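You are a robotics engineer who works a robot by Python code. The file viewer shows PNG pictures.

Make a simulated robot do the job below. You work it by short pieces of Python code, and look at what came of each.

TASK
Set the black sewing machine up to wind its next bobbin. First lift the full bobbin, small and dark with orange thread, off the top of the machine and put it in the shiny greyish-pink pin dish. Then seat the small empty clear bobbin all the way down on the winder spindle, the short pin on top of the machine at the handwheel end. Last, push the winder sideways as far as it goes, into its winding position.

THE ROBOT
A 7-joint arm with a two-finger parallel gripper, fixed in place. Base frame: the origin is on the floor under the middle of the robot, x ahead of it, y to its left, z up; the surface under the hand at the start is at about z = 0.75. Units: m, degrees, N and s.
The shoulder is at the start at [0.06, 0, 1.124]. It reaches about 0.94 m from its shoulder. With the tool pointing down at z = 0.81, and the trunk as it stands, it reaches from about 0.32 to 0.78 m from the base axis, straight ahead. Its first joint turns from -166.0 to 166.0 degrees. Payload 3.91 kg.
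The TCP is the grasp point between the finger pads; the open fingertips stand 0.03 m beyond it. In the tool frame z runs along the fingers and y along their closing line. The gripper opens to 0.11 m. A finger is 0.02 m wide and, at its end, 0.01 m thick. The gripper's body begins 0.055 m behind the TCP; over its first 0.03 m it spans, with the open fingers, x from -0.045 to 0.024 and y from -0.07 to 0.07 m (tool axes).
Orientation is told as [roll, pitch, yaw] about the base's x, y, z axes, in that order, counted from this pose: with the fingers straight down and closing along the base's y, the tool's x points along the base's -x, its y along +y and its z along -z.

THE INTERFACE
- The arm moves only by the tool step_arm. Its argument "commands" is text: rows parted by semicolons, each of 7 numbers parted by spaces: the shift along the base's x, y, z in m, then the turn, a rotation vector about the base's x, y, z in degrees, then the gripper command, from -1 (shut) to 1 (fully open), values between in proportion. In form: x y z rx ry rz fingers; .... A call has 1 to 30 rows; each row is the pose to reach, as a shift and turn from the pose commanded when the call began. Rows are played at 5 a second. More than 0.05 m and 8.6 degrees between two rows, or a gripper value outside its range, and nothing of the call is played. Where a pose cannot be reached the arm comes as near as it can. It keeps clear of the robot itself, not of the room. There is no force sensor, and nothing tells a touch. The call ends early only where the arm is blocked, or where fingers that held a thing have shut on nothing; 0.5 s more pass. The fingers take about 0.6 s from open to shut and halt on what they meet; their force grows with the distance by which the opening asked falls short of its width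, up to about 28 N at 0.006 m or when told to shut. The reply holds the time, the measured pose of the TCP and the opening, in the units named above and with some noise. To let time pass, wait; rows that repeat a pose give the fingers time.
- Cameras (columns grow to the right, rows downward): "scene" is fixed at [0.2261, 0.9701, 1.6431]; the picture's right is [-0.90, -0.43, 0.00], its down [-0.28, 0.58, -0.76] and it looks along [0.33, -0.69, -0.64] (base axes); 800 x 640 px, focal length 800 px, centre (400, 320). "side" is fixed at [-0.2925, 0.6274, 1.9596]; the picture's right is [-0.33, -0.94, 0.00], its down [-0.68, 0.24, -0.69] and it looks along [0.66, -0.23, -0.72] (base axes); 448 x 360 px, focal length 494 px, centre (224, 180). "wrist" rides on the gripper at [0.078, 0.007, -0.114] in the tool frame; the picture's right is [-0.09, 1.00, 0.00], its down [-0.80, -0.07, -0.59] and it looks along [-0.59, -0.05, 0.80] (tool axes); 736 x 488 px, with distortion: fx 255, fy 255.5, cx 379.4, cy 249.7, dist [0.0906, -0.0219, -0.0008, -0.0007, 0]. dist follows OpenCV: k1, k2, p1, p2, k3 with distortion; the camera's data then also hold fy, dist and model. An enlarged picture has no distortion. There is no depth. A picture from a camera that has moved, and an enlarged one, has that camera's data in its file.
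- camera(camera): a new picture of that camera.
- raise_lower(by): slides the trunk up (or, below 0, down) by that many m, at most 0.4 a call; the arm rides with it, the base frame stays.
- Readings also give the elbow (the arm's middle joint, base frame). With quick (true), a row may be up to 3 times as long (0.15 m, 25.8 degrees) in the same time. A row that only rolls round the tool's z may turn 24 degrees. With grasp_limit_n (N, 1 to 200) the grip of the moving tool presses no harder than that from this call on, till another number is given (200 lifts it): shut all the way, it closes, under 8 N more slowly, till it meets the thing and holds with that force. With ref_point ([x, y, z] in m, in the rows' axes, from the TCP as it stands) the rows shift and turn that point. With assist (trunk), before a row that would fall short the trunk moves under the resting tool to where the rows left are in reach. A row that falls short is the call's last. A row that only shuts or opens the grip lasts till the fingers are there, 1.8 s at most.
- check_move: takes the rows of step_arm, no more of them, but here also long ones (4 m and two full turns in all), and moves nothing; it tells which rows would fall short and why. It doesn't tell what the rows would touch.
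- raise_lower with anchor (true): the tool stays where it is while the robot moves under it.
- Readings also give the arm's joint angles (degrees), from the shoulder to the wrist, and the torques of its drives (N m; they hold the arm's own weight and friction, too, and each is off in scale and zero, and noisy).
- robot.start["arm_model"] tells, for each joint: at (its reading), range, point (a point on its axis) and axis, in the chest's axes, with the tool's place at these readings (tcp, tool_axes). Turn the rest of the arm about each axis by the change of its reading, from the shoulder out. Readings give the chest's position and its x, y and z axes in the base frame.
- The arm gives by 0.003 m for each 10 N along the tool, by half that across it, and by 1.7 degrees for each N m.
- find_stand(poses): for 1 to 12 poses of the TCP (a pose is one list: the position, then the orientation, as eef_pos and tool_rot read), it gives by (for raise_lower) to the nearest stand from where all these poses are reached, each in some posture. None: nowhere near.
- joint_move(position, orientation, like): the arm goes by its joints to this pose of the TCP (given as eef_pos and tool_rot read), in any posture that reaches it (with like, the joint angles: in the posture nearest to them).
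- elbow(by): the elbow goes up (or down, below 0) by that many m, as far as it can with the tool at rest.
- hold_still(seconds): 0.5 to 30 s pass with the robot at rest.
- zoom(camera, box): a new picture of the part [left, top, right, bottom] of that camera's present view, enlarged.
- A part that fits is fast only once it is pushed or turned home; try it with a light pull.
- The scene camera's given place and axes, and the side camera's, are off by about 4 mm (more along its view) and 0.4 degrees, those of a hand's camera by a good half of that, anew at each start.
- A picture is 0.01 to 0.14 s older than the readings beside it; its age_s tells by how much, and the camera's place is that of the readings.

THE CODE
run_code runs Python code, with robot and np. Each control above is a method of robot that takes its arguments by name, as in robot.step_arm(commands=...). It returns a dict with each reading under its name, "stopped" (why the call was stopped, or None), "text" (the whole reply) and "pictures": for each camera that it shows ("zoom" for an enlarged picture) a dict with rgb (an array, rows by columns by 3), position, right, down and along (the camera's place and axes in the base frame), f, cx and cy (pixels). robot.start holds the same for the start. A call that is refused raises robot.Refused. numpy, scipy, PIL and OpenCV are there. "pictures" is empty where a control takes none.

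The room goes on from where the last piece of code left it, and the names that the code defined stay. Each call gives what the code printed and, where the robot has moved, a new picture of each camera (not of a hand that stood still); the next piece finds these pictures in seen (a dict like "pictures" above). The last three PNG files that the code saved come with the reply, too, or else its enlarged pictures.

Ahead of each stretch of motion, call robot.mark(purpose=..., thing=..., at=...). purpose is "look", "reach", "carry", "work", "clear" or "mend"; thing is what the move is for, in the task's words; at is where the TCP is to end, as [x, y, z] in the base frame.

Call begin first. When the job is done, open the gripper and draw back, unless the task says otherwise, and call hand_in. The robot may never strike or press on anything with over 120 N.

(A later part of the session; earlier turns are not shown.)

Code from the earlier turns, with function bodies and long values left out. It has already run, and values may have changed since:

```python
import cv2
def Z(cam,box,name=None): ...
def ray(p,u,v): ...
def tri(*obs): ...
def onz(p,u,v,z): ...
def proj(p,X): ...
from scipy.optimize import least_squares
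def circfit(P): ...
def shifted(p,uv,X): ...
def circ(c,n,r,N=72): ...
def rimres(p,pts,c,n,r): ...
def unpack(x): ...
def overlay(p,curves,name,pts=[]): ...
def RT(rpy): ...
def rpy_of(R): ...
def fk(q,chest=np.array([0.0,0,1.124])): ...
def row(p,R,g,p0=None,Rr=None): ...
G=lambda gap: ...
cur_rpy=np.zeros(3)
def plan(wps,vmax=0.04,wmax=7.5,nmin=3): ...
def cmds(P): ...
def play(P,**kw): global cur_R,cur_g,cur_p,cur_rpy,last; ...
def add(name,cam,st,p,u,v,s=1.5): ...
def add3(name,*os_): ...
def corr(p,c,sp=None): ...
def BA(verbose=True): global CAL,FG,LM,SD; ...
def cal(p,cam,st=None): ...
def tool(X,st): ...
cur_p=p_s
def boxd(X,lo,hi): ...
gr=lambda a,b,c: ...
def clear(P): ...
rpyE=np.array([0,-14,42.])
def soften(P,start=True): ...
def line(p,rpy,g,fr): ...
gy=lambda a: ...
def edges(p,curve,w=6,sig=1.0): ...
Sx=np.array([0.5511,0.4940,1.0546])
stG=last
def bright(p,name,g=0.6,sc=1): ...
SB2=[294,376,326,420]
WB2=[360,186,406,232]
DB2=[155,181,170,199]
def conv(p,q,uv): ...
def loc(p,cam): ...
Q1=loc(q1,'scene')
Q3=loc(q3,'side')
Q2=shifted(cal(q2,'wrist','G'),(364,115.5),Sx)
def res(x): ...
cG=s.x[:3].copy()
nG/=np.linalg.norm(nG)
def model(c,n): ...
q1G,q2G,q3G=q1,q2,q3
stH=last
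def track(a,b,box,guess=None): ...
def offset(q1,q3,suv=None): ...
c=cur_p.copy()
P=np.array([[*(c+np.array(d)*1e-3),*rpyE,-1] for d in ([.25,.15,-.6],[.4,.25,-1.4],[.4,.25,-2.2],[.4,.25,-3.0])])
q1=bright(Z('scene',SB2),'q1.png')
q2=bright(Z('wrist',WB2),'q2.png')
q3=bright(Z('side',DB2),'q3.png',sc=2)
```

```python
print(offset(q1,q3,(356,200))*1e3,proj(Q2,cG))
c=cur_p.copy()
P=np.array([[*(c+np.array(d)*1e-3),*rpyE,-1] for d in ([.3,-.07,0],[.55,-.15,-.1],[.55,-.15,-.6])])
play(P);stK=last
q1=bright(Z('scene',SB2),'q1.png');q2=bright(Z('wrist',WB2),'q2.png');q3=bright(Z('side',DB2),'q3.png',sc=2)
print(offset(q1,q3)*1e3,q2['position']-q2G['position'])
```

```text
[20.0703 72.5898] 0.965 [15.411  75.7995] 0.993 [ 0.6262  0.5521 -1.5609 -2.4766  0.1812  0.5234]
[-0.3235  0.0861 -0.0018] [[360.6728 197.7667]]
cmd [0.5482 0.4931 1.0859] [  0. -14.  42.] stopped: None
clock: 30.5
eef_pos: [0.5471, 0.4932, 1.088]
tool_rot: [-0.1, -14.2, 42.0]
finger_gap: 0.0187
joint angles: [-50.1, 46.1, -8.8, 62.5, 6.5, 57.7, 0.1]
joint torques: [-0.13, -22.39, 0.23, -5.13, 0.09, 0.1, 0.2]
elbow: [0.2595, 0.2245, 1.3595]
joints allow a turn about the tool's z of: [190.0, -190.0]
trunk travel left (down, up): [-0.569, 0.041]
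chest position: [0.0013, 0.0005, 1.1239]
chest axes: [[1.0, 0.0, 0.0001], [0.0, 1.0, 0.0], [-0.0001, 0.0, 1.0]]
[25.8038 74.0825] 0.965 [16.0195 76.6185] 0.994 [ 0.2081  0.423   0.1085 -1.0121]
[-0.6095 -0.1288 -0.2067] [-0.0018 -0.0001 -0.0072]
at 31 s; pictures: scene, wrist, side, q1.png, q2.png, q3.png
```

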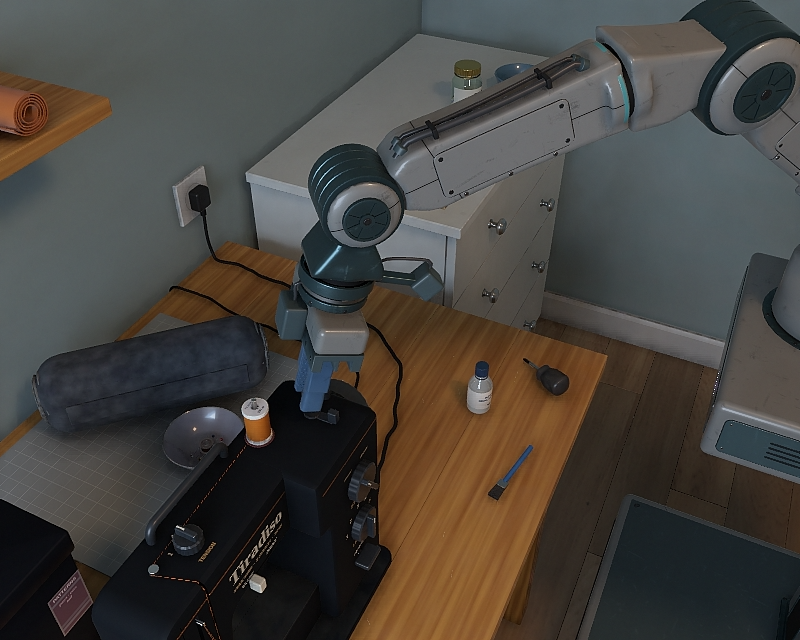

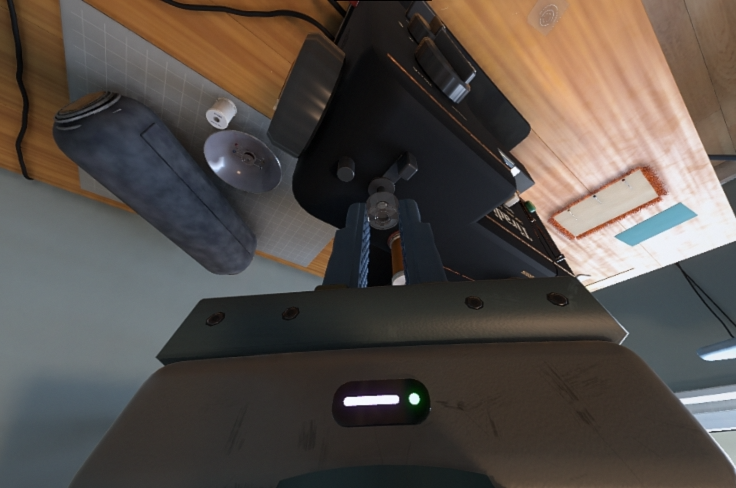

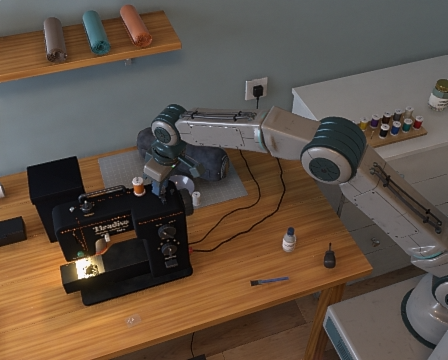

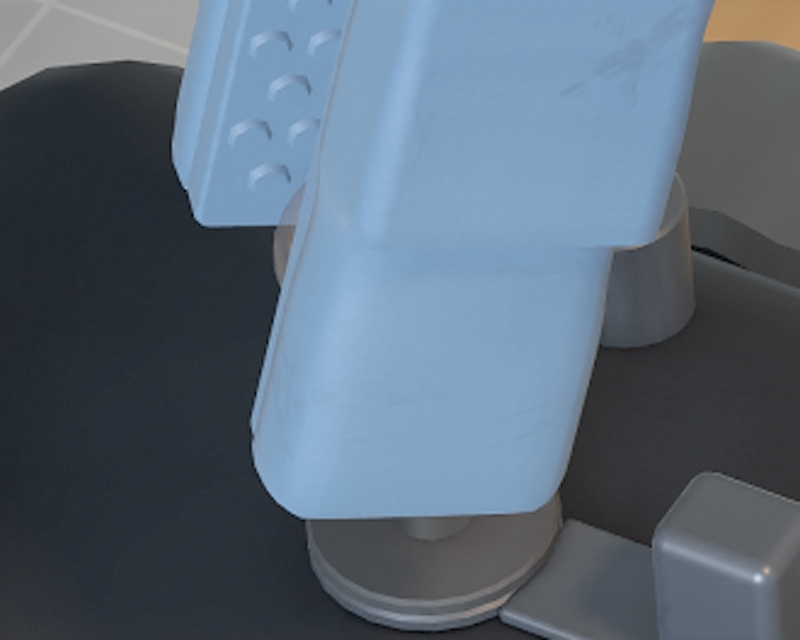

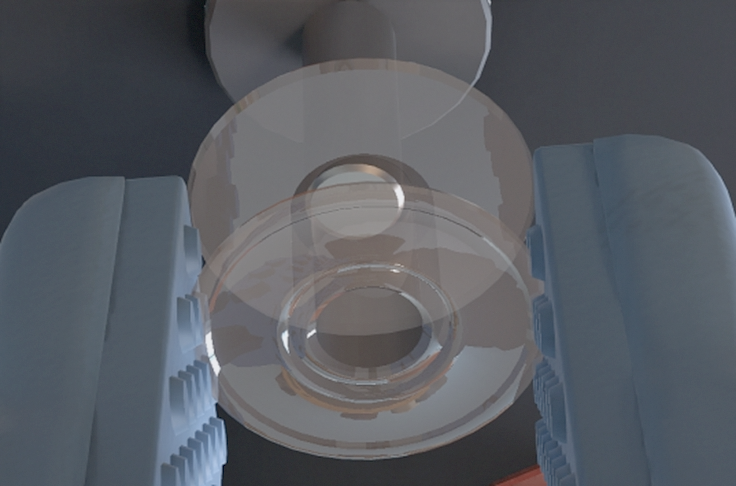

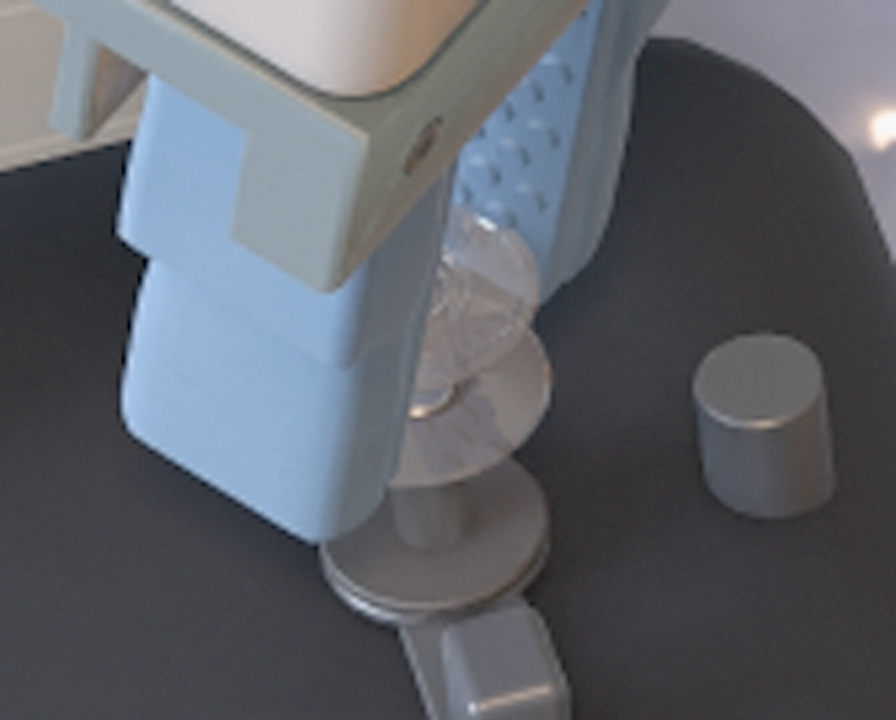

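```python
print(offset(q1,q3,(354.5,202))*1e3)
def nudge(ds,g=-1,**kw):
    c=cur_p.copy();play(np.array([[*(c+np.array(d)*1e-3),*cur_rpy,g] for d in ds]),**kw)
def look():
    global q1,q2,q3
    q1=bright(Z('scene',SB2),'q1.png');q2=bright(Z('wrist',WB2),'q2.png');q3=bright(Z('side',DB2),'q3.png',sc=2)
    print(offset(q1,q3)*1e3,q2['position']-q2G['position'])
nudge([[.1,0,.7],[.3,-.05,1.2],[.4,-.1,1.2]]);look()
```

```text
[25.8038 74.0825] 0.965 [16.0195 76.6185] 0.994 [-0.8779 -0.7637 -0.9926 -1.8494 -0.7069  1.6069]
[-0.6356  0.0228  0.0588]
cmd [0.5486 0.493  1.0871] [  0. -14.  42.] stopped: None
clock: 31.2
eef_pos: [0.5471, 0.4933, 1.088]
tool_rot: [-0.1, -14.2, 42.0]
finger_gap: 0.0187
joint angles: [-50.1, 46.2, -8.7, 62.4, 6.5, 57.8, 0.1]
joint torques: [-0.55, -23.16, 0.26, -5.48, 0.07, 0.02, 0.19]
elbow: [0.2599, 0.2274, 1.3584]
joints allow a turn about the tool's z of: [190.0, -190.0]
trunk travel left (down, up): [-0.569, 0.041]
chest position: [0.0013, 0.0006, 1.1239]
chest axes: [[1.0, 0.0, 0.0001], [0.0, 1.0, -0.0001], [-0.0001, 0.0001, 1.0]]
[25.3007 74.6811] 0.964 [15.2429 76.0889] 0.995 [ 0.1462  0.2972  0.0762 -0.711 ]
[-0.6017 -0.0659 -0.2002] [-0.0009  0.0001 -0.0076]
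at 31 s; pictures: scene, wrist, side, q1.png, q2.png, q3.png
```

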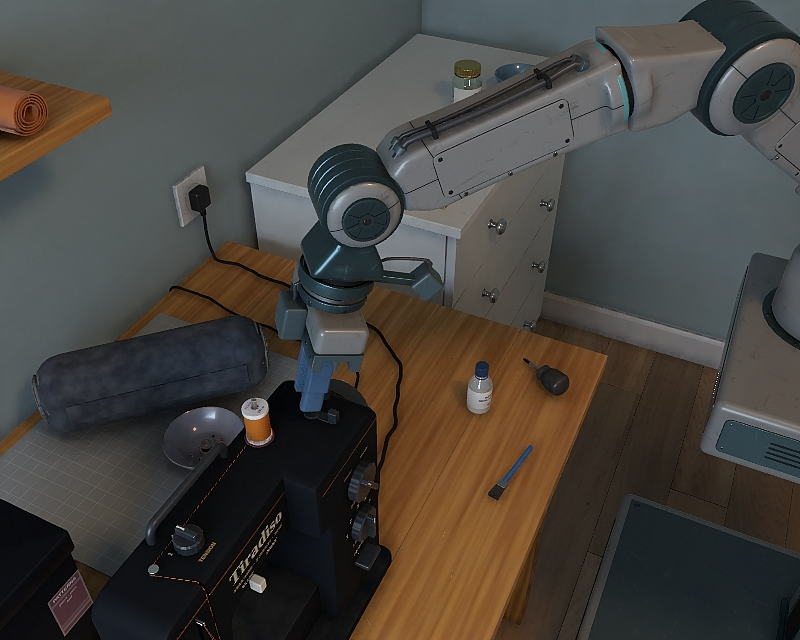

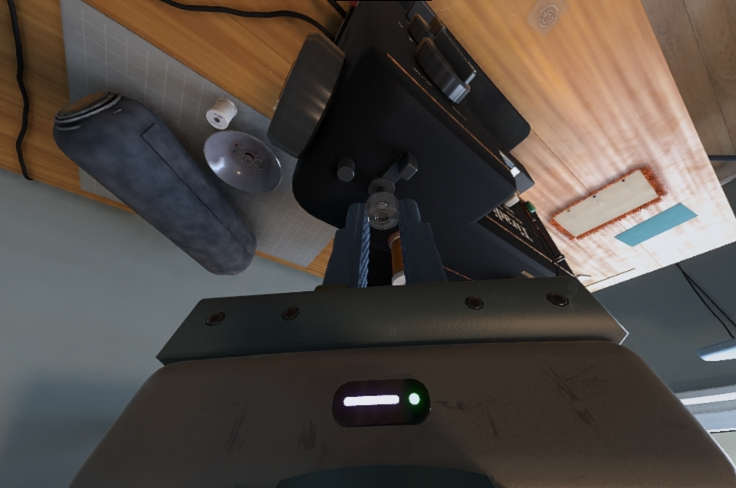

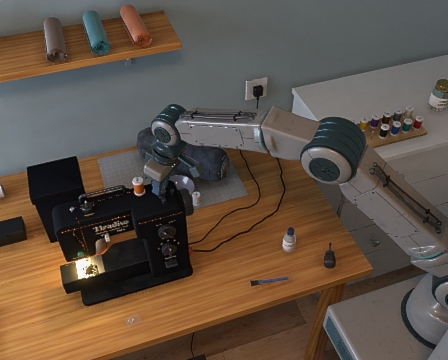

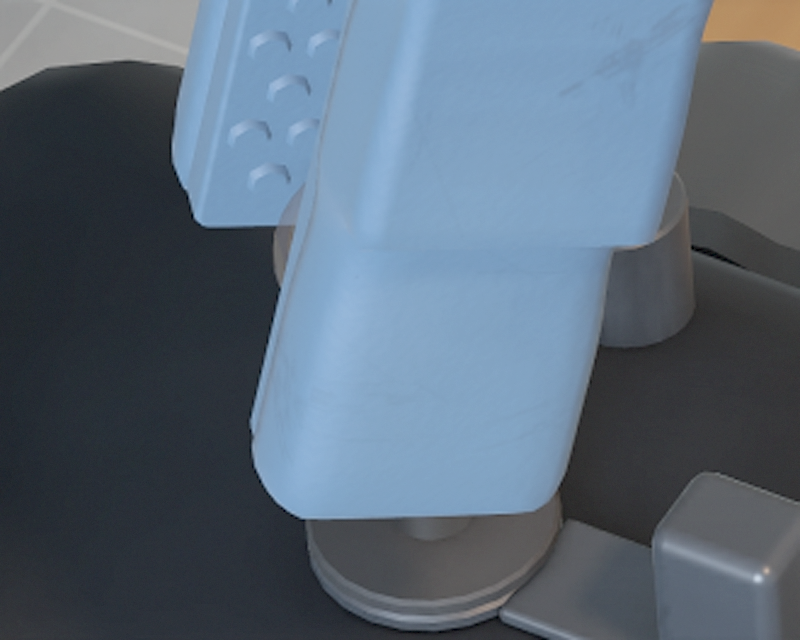

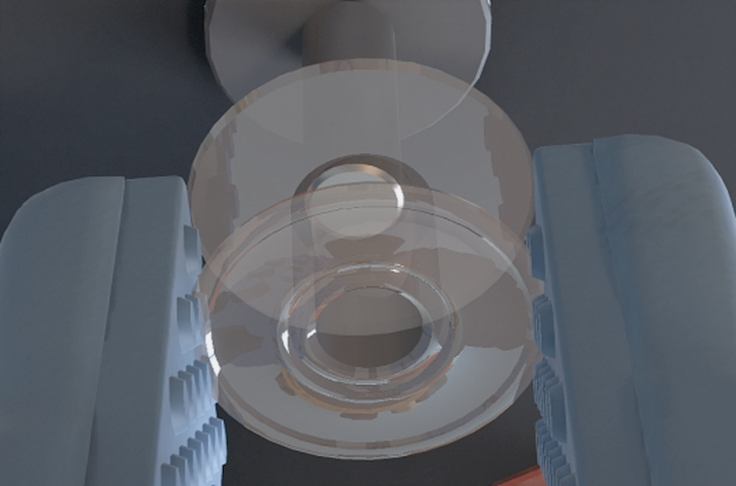

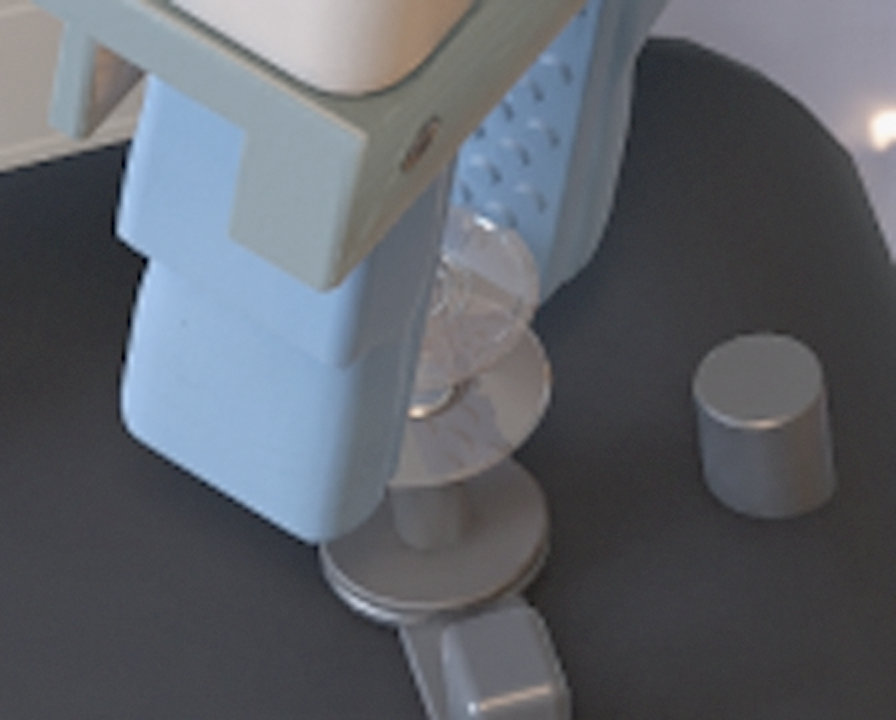

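```python
nudge([[.3,-.05,0],[.6,-.1,0],[.9,-.15,0]]);look()
```

```text
cmd [0.5495 0.4928 1.0871] [  0. -14.  42.] stopped: None
clock: 32.2
eef_pos: [0.5488, 0.493, 1.087]
tool_rot: [0.0, -13.7, 41.9]
finger_gap: 0.0187
joint angles: [-49.8, 46.6, -8.6, 61.7, 6.6, 58.4, -0.1]
joint torques: [1.05, -25.04, -0.45, -6.51, -0.43, -0.66, 0.23]
elbow: [0.2608, 0.2307, 1.3585]
joints allow a turn about the tool's z of: [190.0, -190.0]
trunk travel left (down, up): [-0.569, 0.041]
chest position: [0.0013, 0.0008, 1.1238]
chest axes: [[1.0, 0.0003, 0.0001], [-0.0003, 1.0, -0.0003], [-0.0001, 0.0003, 1.0]]
[10.907  87.6431] 0.964 [ 9.8091 76.259 ] 0.997 [-0.2022 -0.4111 -0.1058  0.9837]
[ 0.5466  0.2404 -1.637 ] [ 0.0002 -0.0005 -0.0078]
at 32 s; pictures: scene, wrist, side, q1.png, q2.png, q3.png
```

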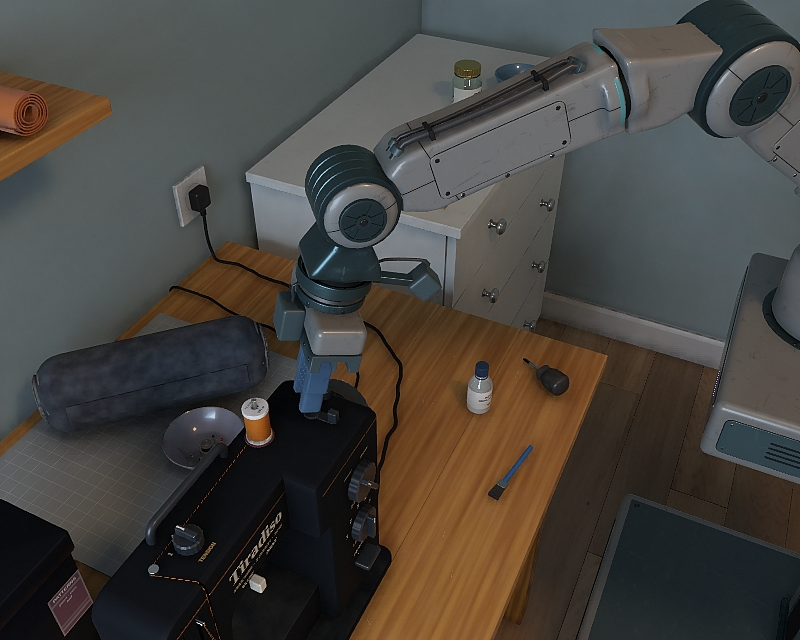

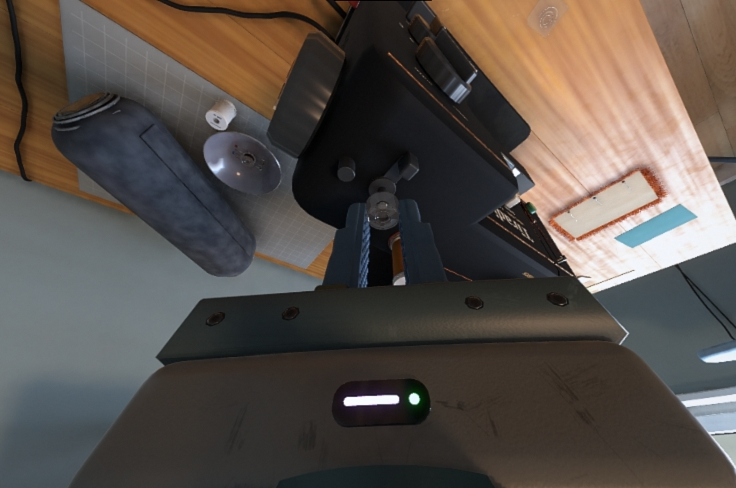

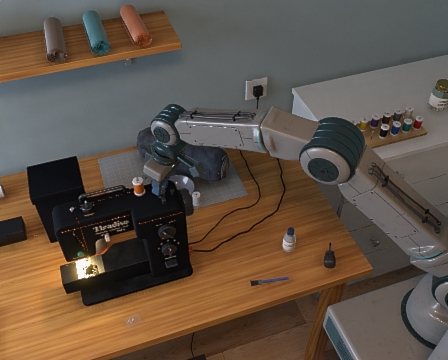

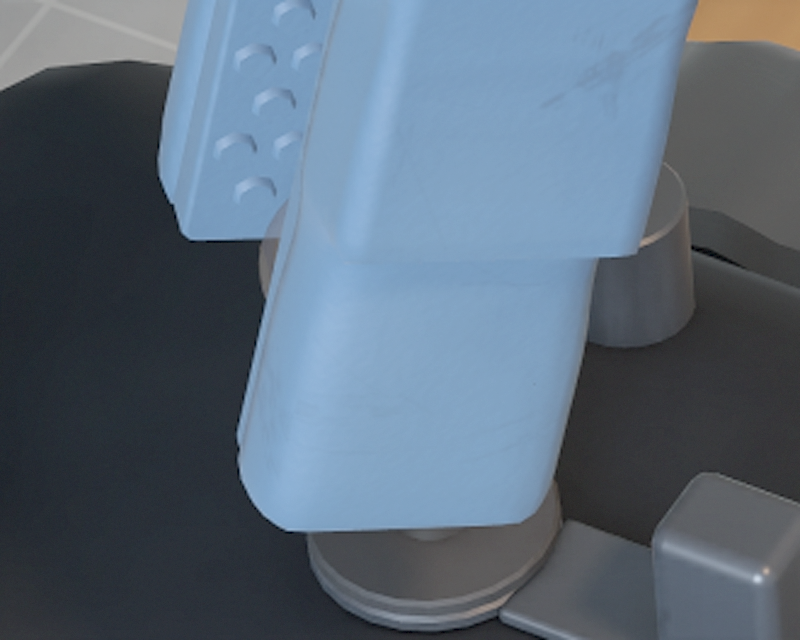

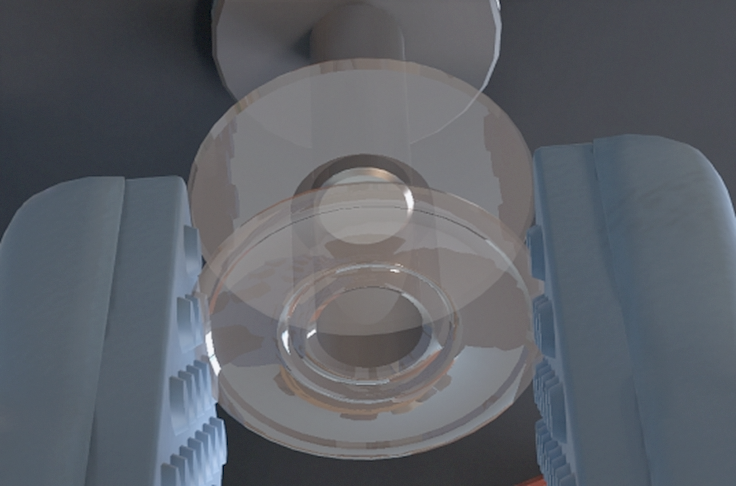

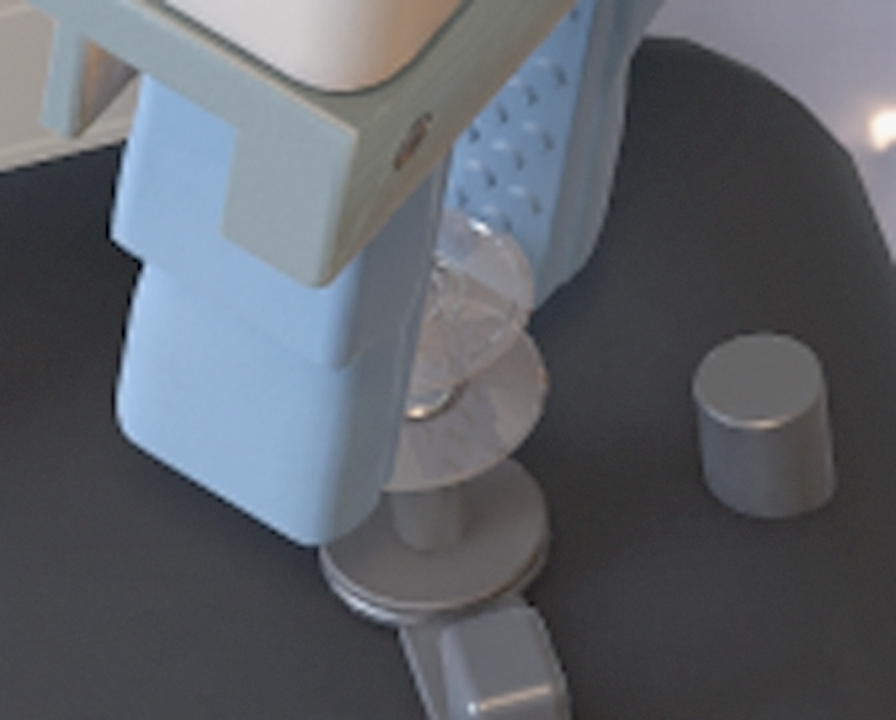

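```python
robot.mark(purpose='work',thing='seat the empty clear bobbin on the winder spindle',at=[0.5484,0.4931,1.072])
nudge([[-.3,.05,-.8],[-.7,.15,-2.2],[-1.0,.25,-4],[-1.1,.3,-6],[-1.1,.3,-8],[-1.1,.3,-9]]);look()
```

```text
cmd [0.5484 0.4931 1.0781] [  0. -14.  42.] stopped: None
clock: 34.0
eef_pos: [0.5483, 0.4927, 1.0785]
tool_rot: [0.0, -13.9, 41.9]
finger_gap: 0.0187
joint angles: [-49.9, 46.7, -8.5, 62.9, 6.6, 56.8, -0.1]
joint torques: [0.79, -25.54, -0.59, -6.1, -0.42, -0.23, 0.19]
elbow: [0.2568, 0.229, 1.3584]
joints allow a turn about the tool's z of: [190.0, -190.0]
trunk travel left (down, up): [-0.569, 0.041]
chest position: [0.0014, 0.0009, 1.1239]
chest axes: [[1.0, 0.0001, 0.0001], [-0.0001, 1.0, -0.0003], [-0.0001, 0.0003, 1.0]]
[ 23.2607 167.4935] 0.931 [ 25.5751 154.0287] 0.993 [ 0.1419  0.2892  0.0774 -0.69  ]
[  0.5143  -0.1732 -10.0494] [-0.0003 -0.0016 -0.0171]
at 34 s; pictures: scene, wrist, side, q1.png, q2.png, q3.png
```

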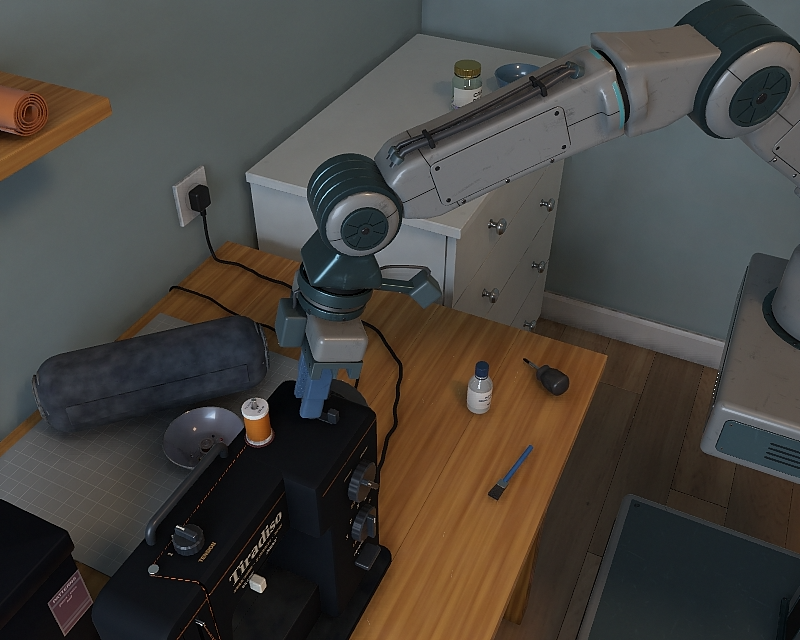

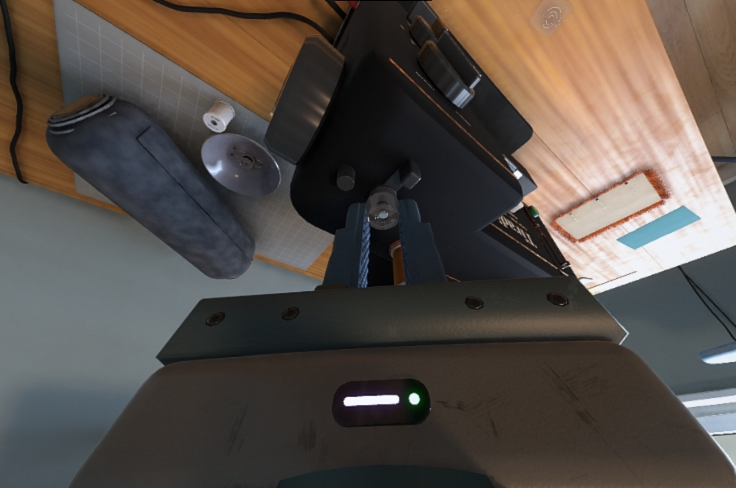

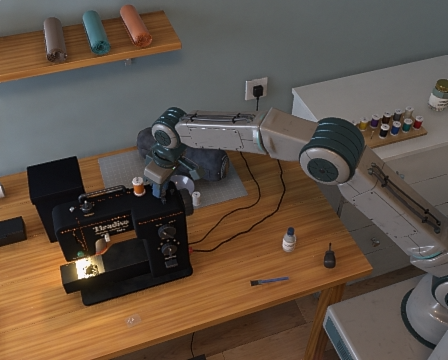

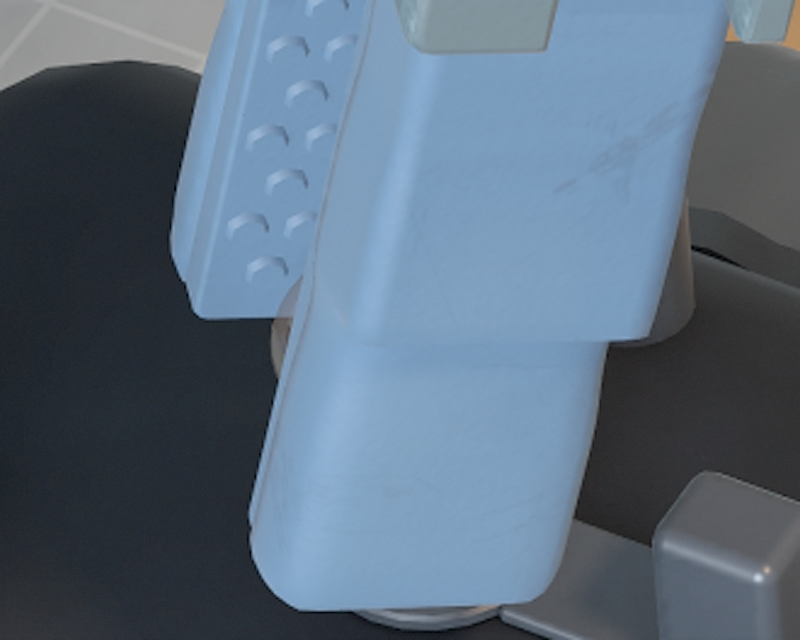

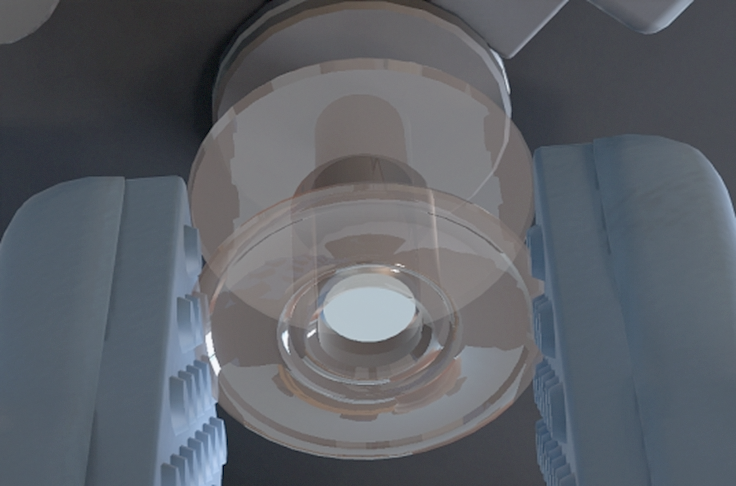

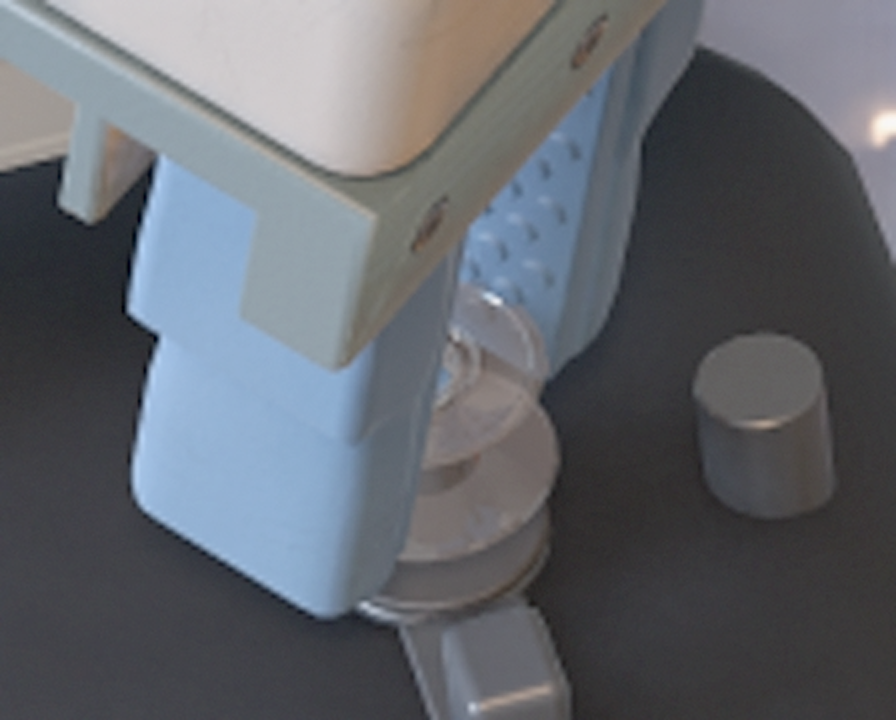

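```python
nudge([[-.15,.1,-1.5],[-.3,.25,-3.5],[-.35,.3,-5.3],[-.35,.3,-6.8],[-.35,.3,-8],[-.35,.3,-8.8]]);look()
```

```text
cmd [0.5481 0.4934 1.0693] [  0. -14.  42.] stopped: None
clock: 35.5
eef_pos: [0.548, 0.4932, 1.0714]
tool_rot: [0.0, -14.0, 41.9]
finger_gap: 0.0187
joint angles: [-49.9, 47.0, -8.4, 63.5, 6.6, 55.9, -0.1]
joint torques: [1.73, -23.03, -0.27, -4.87, -0.42, -0.03, 0.14]
elbow: [0.2591, 0.2309, 1.3573]
joints allow a turn about the tool's z of: [190.0, -200.0]
trunk travel left (down, up): [-0.569, 0.041]
chest position: [0.0011, 0.0007, 1.1239]
chest axes: [[1.0, -0.0002, 0.0003], [0.0002, 1.0, -0.0001], [-0.0003, 0.0001, 1.0]]
[70.3085 53.1315] 0.929 [ 33.6009 210.1723] 0.988 [ 11.162   22.7131   5.9002 -54.2477]
[-4.3396 -1.482   0.057 ] [-0.0002 -0.0001 -0.0236]
at 36 s; pictures: scene, wrist, side, q1.png, q2.png, q3.png
```

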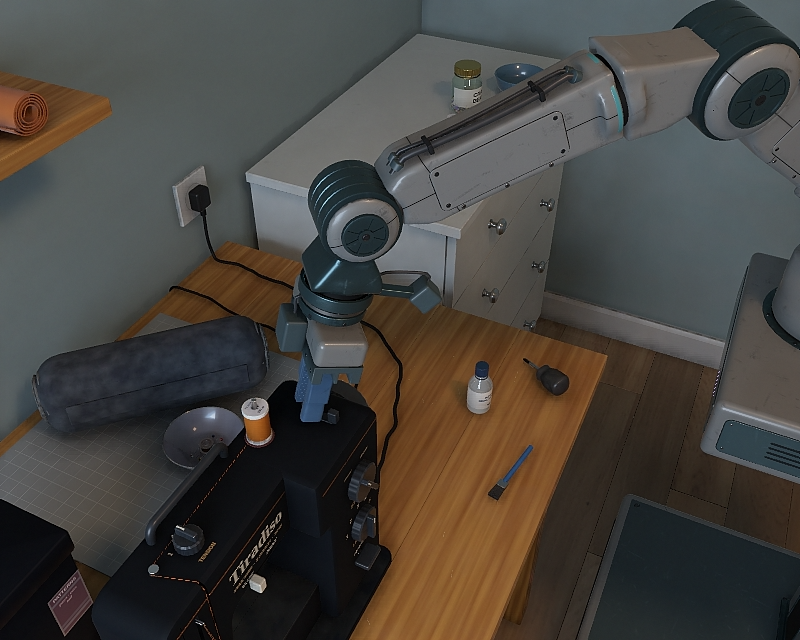

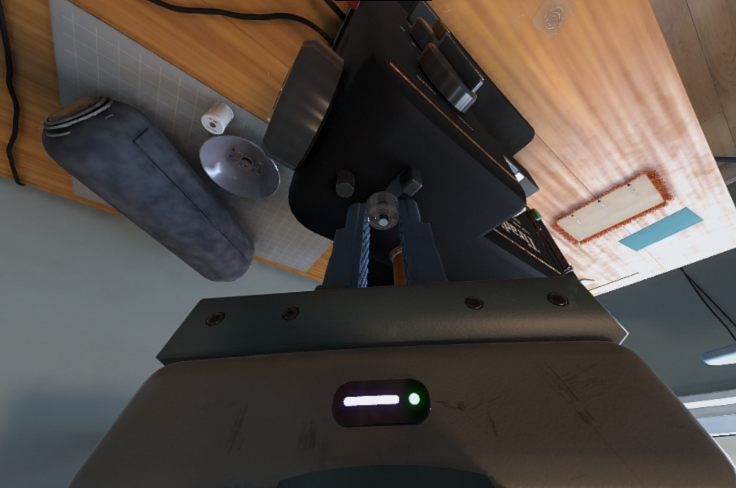

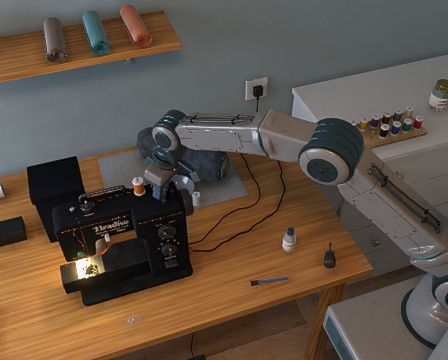

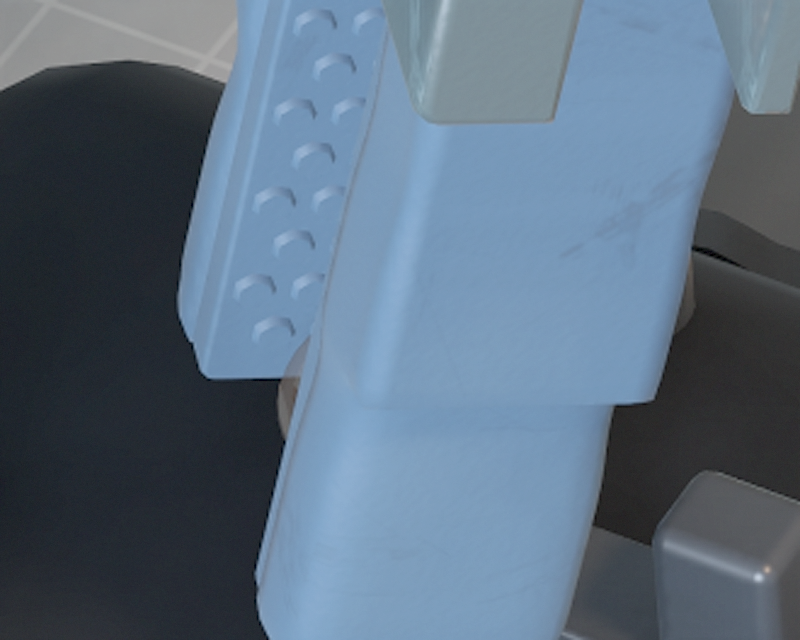

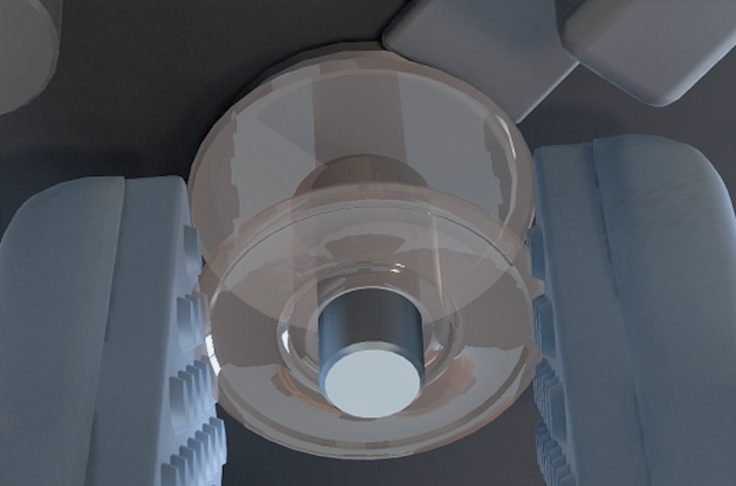

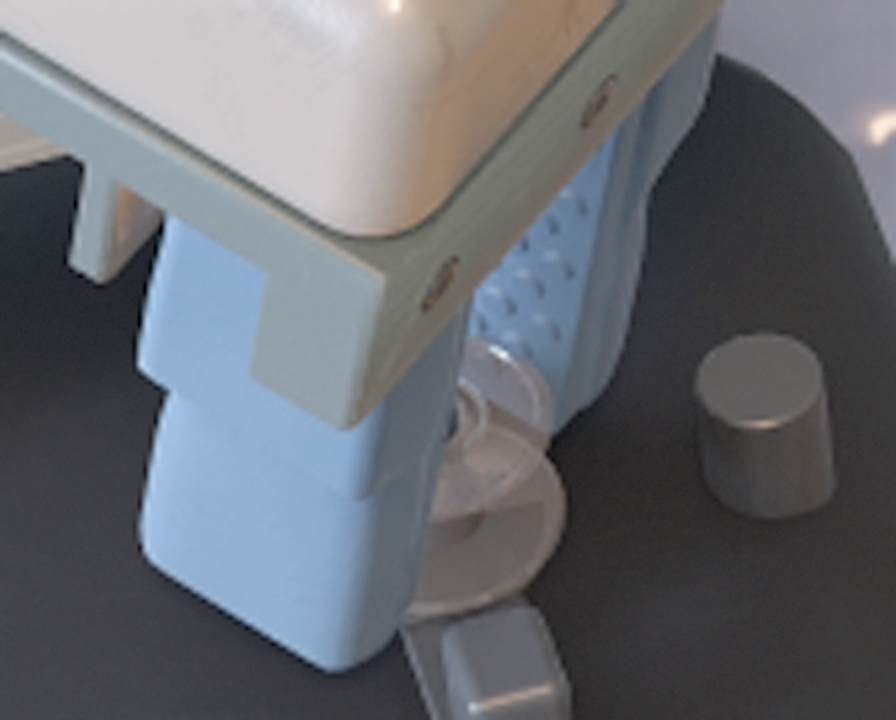

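```python
def depth(suv):
    o,d=ray(Q2,*suv);t=np.linalg.lstsq(np.c_[d,-nG],cG-o,rcond=None)[0];return t[1]*1e3
print('before',depth((372,380)),'at 10mm',depth((369,309)))
q2S,q3S=q2,q3
def look():
    global q1,q2,q3
    q1=bright(Z('scene',[294,386,340,432]),'q1.png');q2=bright(Z('wrist',WB2),'q2.png');q3=bright(Z('side',DB2),'q3.png',sc=2)
    s,c=track(q2S,q2,(322,338,422,420));print('spindle shift',s,c,'depth',depth(np.array([372,380])+s),'hand',track(q3S,q3,(150,300,420,660)))
nudge([[-.2,.2,-1.2],[-.3,.3,-2.4]]);look()
```

```text
before 15.76271836560732 at 10mm 9.882173855592214
cmd [0.5478 0.4937 1.0669] [  0. -14.  42.] stopped: None
clock: 36.1
eef_pos: [0.5479, 0.4931, 1.0714]
tool_rot: [0.0, -14.2, 41.9]
finger_gap: 0.0187
joint angles: [-49.9, 47.0, -8.4, 63.5, 6.6, 55.7, -0.1]
joint torques: [0.09, -18.97, -0.17, -3.64, -0.25, 0.0, 0.16]
elbow: [0.2591, 0.2309, 1.3573]
joints allow a turn about the tool's z of: [190.0, -200.0]
trunk travel left (down, up): [-0.569, 0.041]
chest position: [0.0009, 0.0003, 1.124]
chest axes: [[1.0, -0.0001, 0.0005], [0.0001, 1.0, 0.0002], [-0.0005, -0.0002, 1.0]]
spindle shift [0.2448 0.6056] 0.994 depth 15.81258735856847 hand (array([0.6511, 0.2916], dtype=float32), 0.998)
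at 36 s; pictures: scene, wrist, side, q1.png, q2.png, q3.png
```

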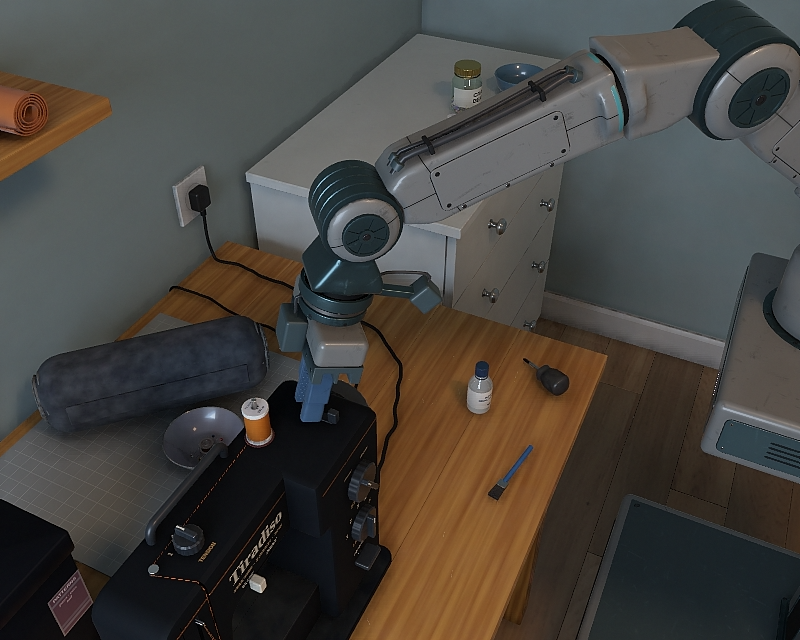

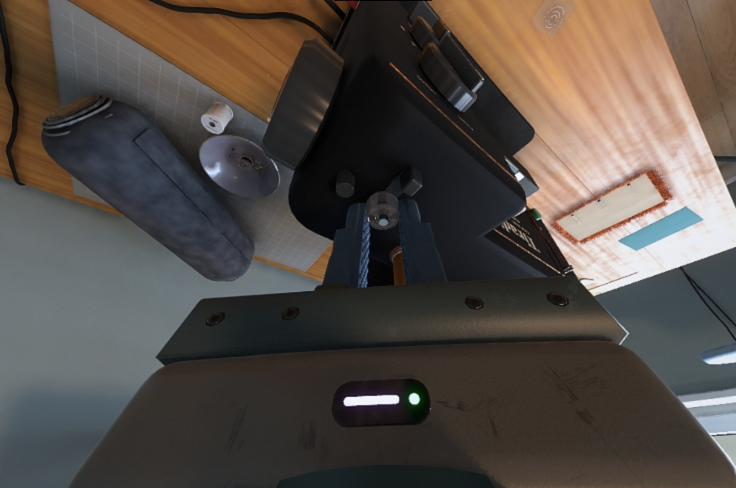

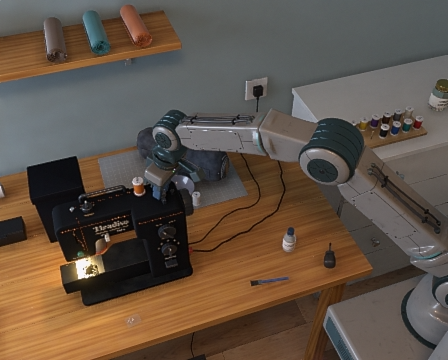

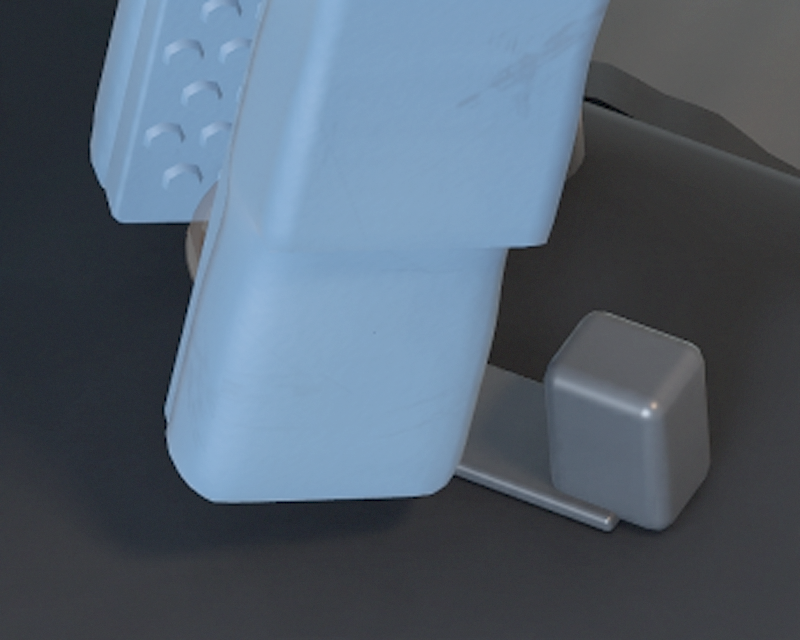

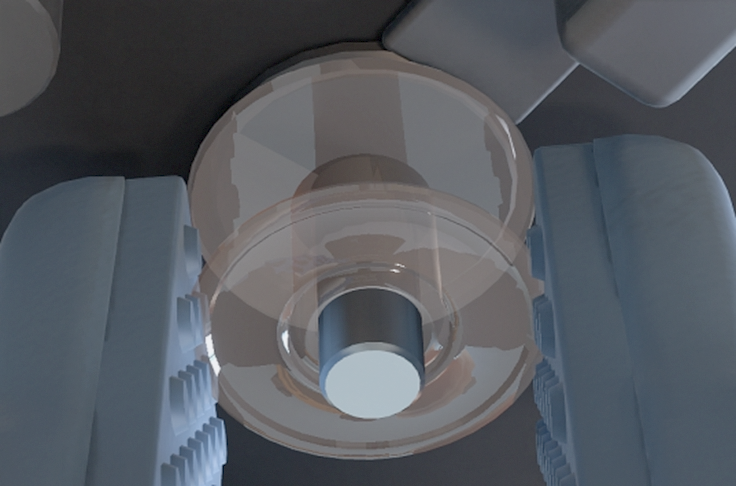

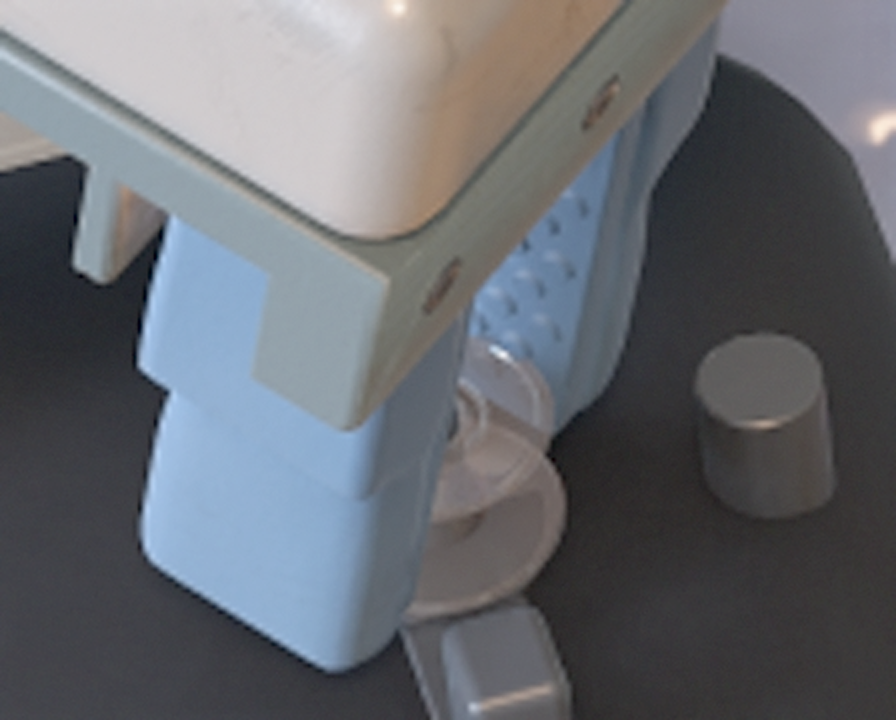

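```python
nudge([[0,-.1,2.5],[0,-.2,4.6],[0,-.2,5.7]]);look()
```

```text
cmd [0.5478 0.4935 1.0726] [  0. -14.  42.] stopped: None
clock: 37.0
eef_pos: [0.5474, 0.4928, 1.0712]
tool_rot: [0.0, -14.1, 41.9]
finger_gap: 0.0187
joint angles: [-49.9, 46.7, -8.4, 63.9, 6.6, 55.7, -0.1]
joint torques: [0.64, -26.05, -0.24, -5.73, -0.38, 0.45, 0.18]
elbow: [0.2595, 0.2309, 1.3575]
joints allow a turn about the tool's z of: [190.0, -200.0]
trunk travel left (down, up): [-0.569, 0.041]
chest position: [0.0016, 0.0011, 1.1238]
chest axes: [[1.0, 0.0001, -0.0002], [-0.0001, 1.0, -0.0005], [0.0002, 0.0005, 1.0]]
spindle shift [0.253  1.2236] 0.994 depth 15.862382909752212 hand (array([ 6.7421, -0.7379], dtype=float32), 0.997)
at 37 s; pictures: scene, wrist, side, q1.png, q2.png, q3.png
```

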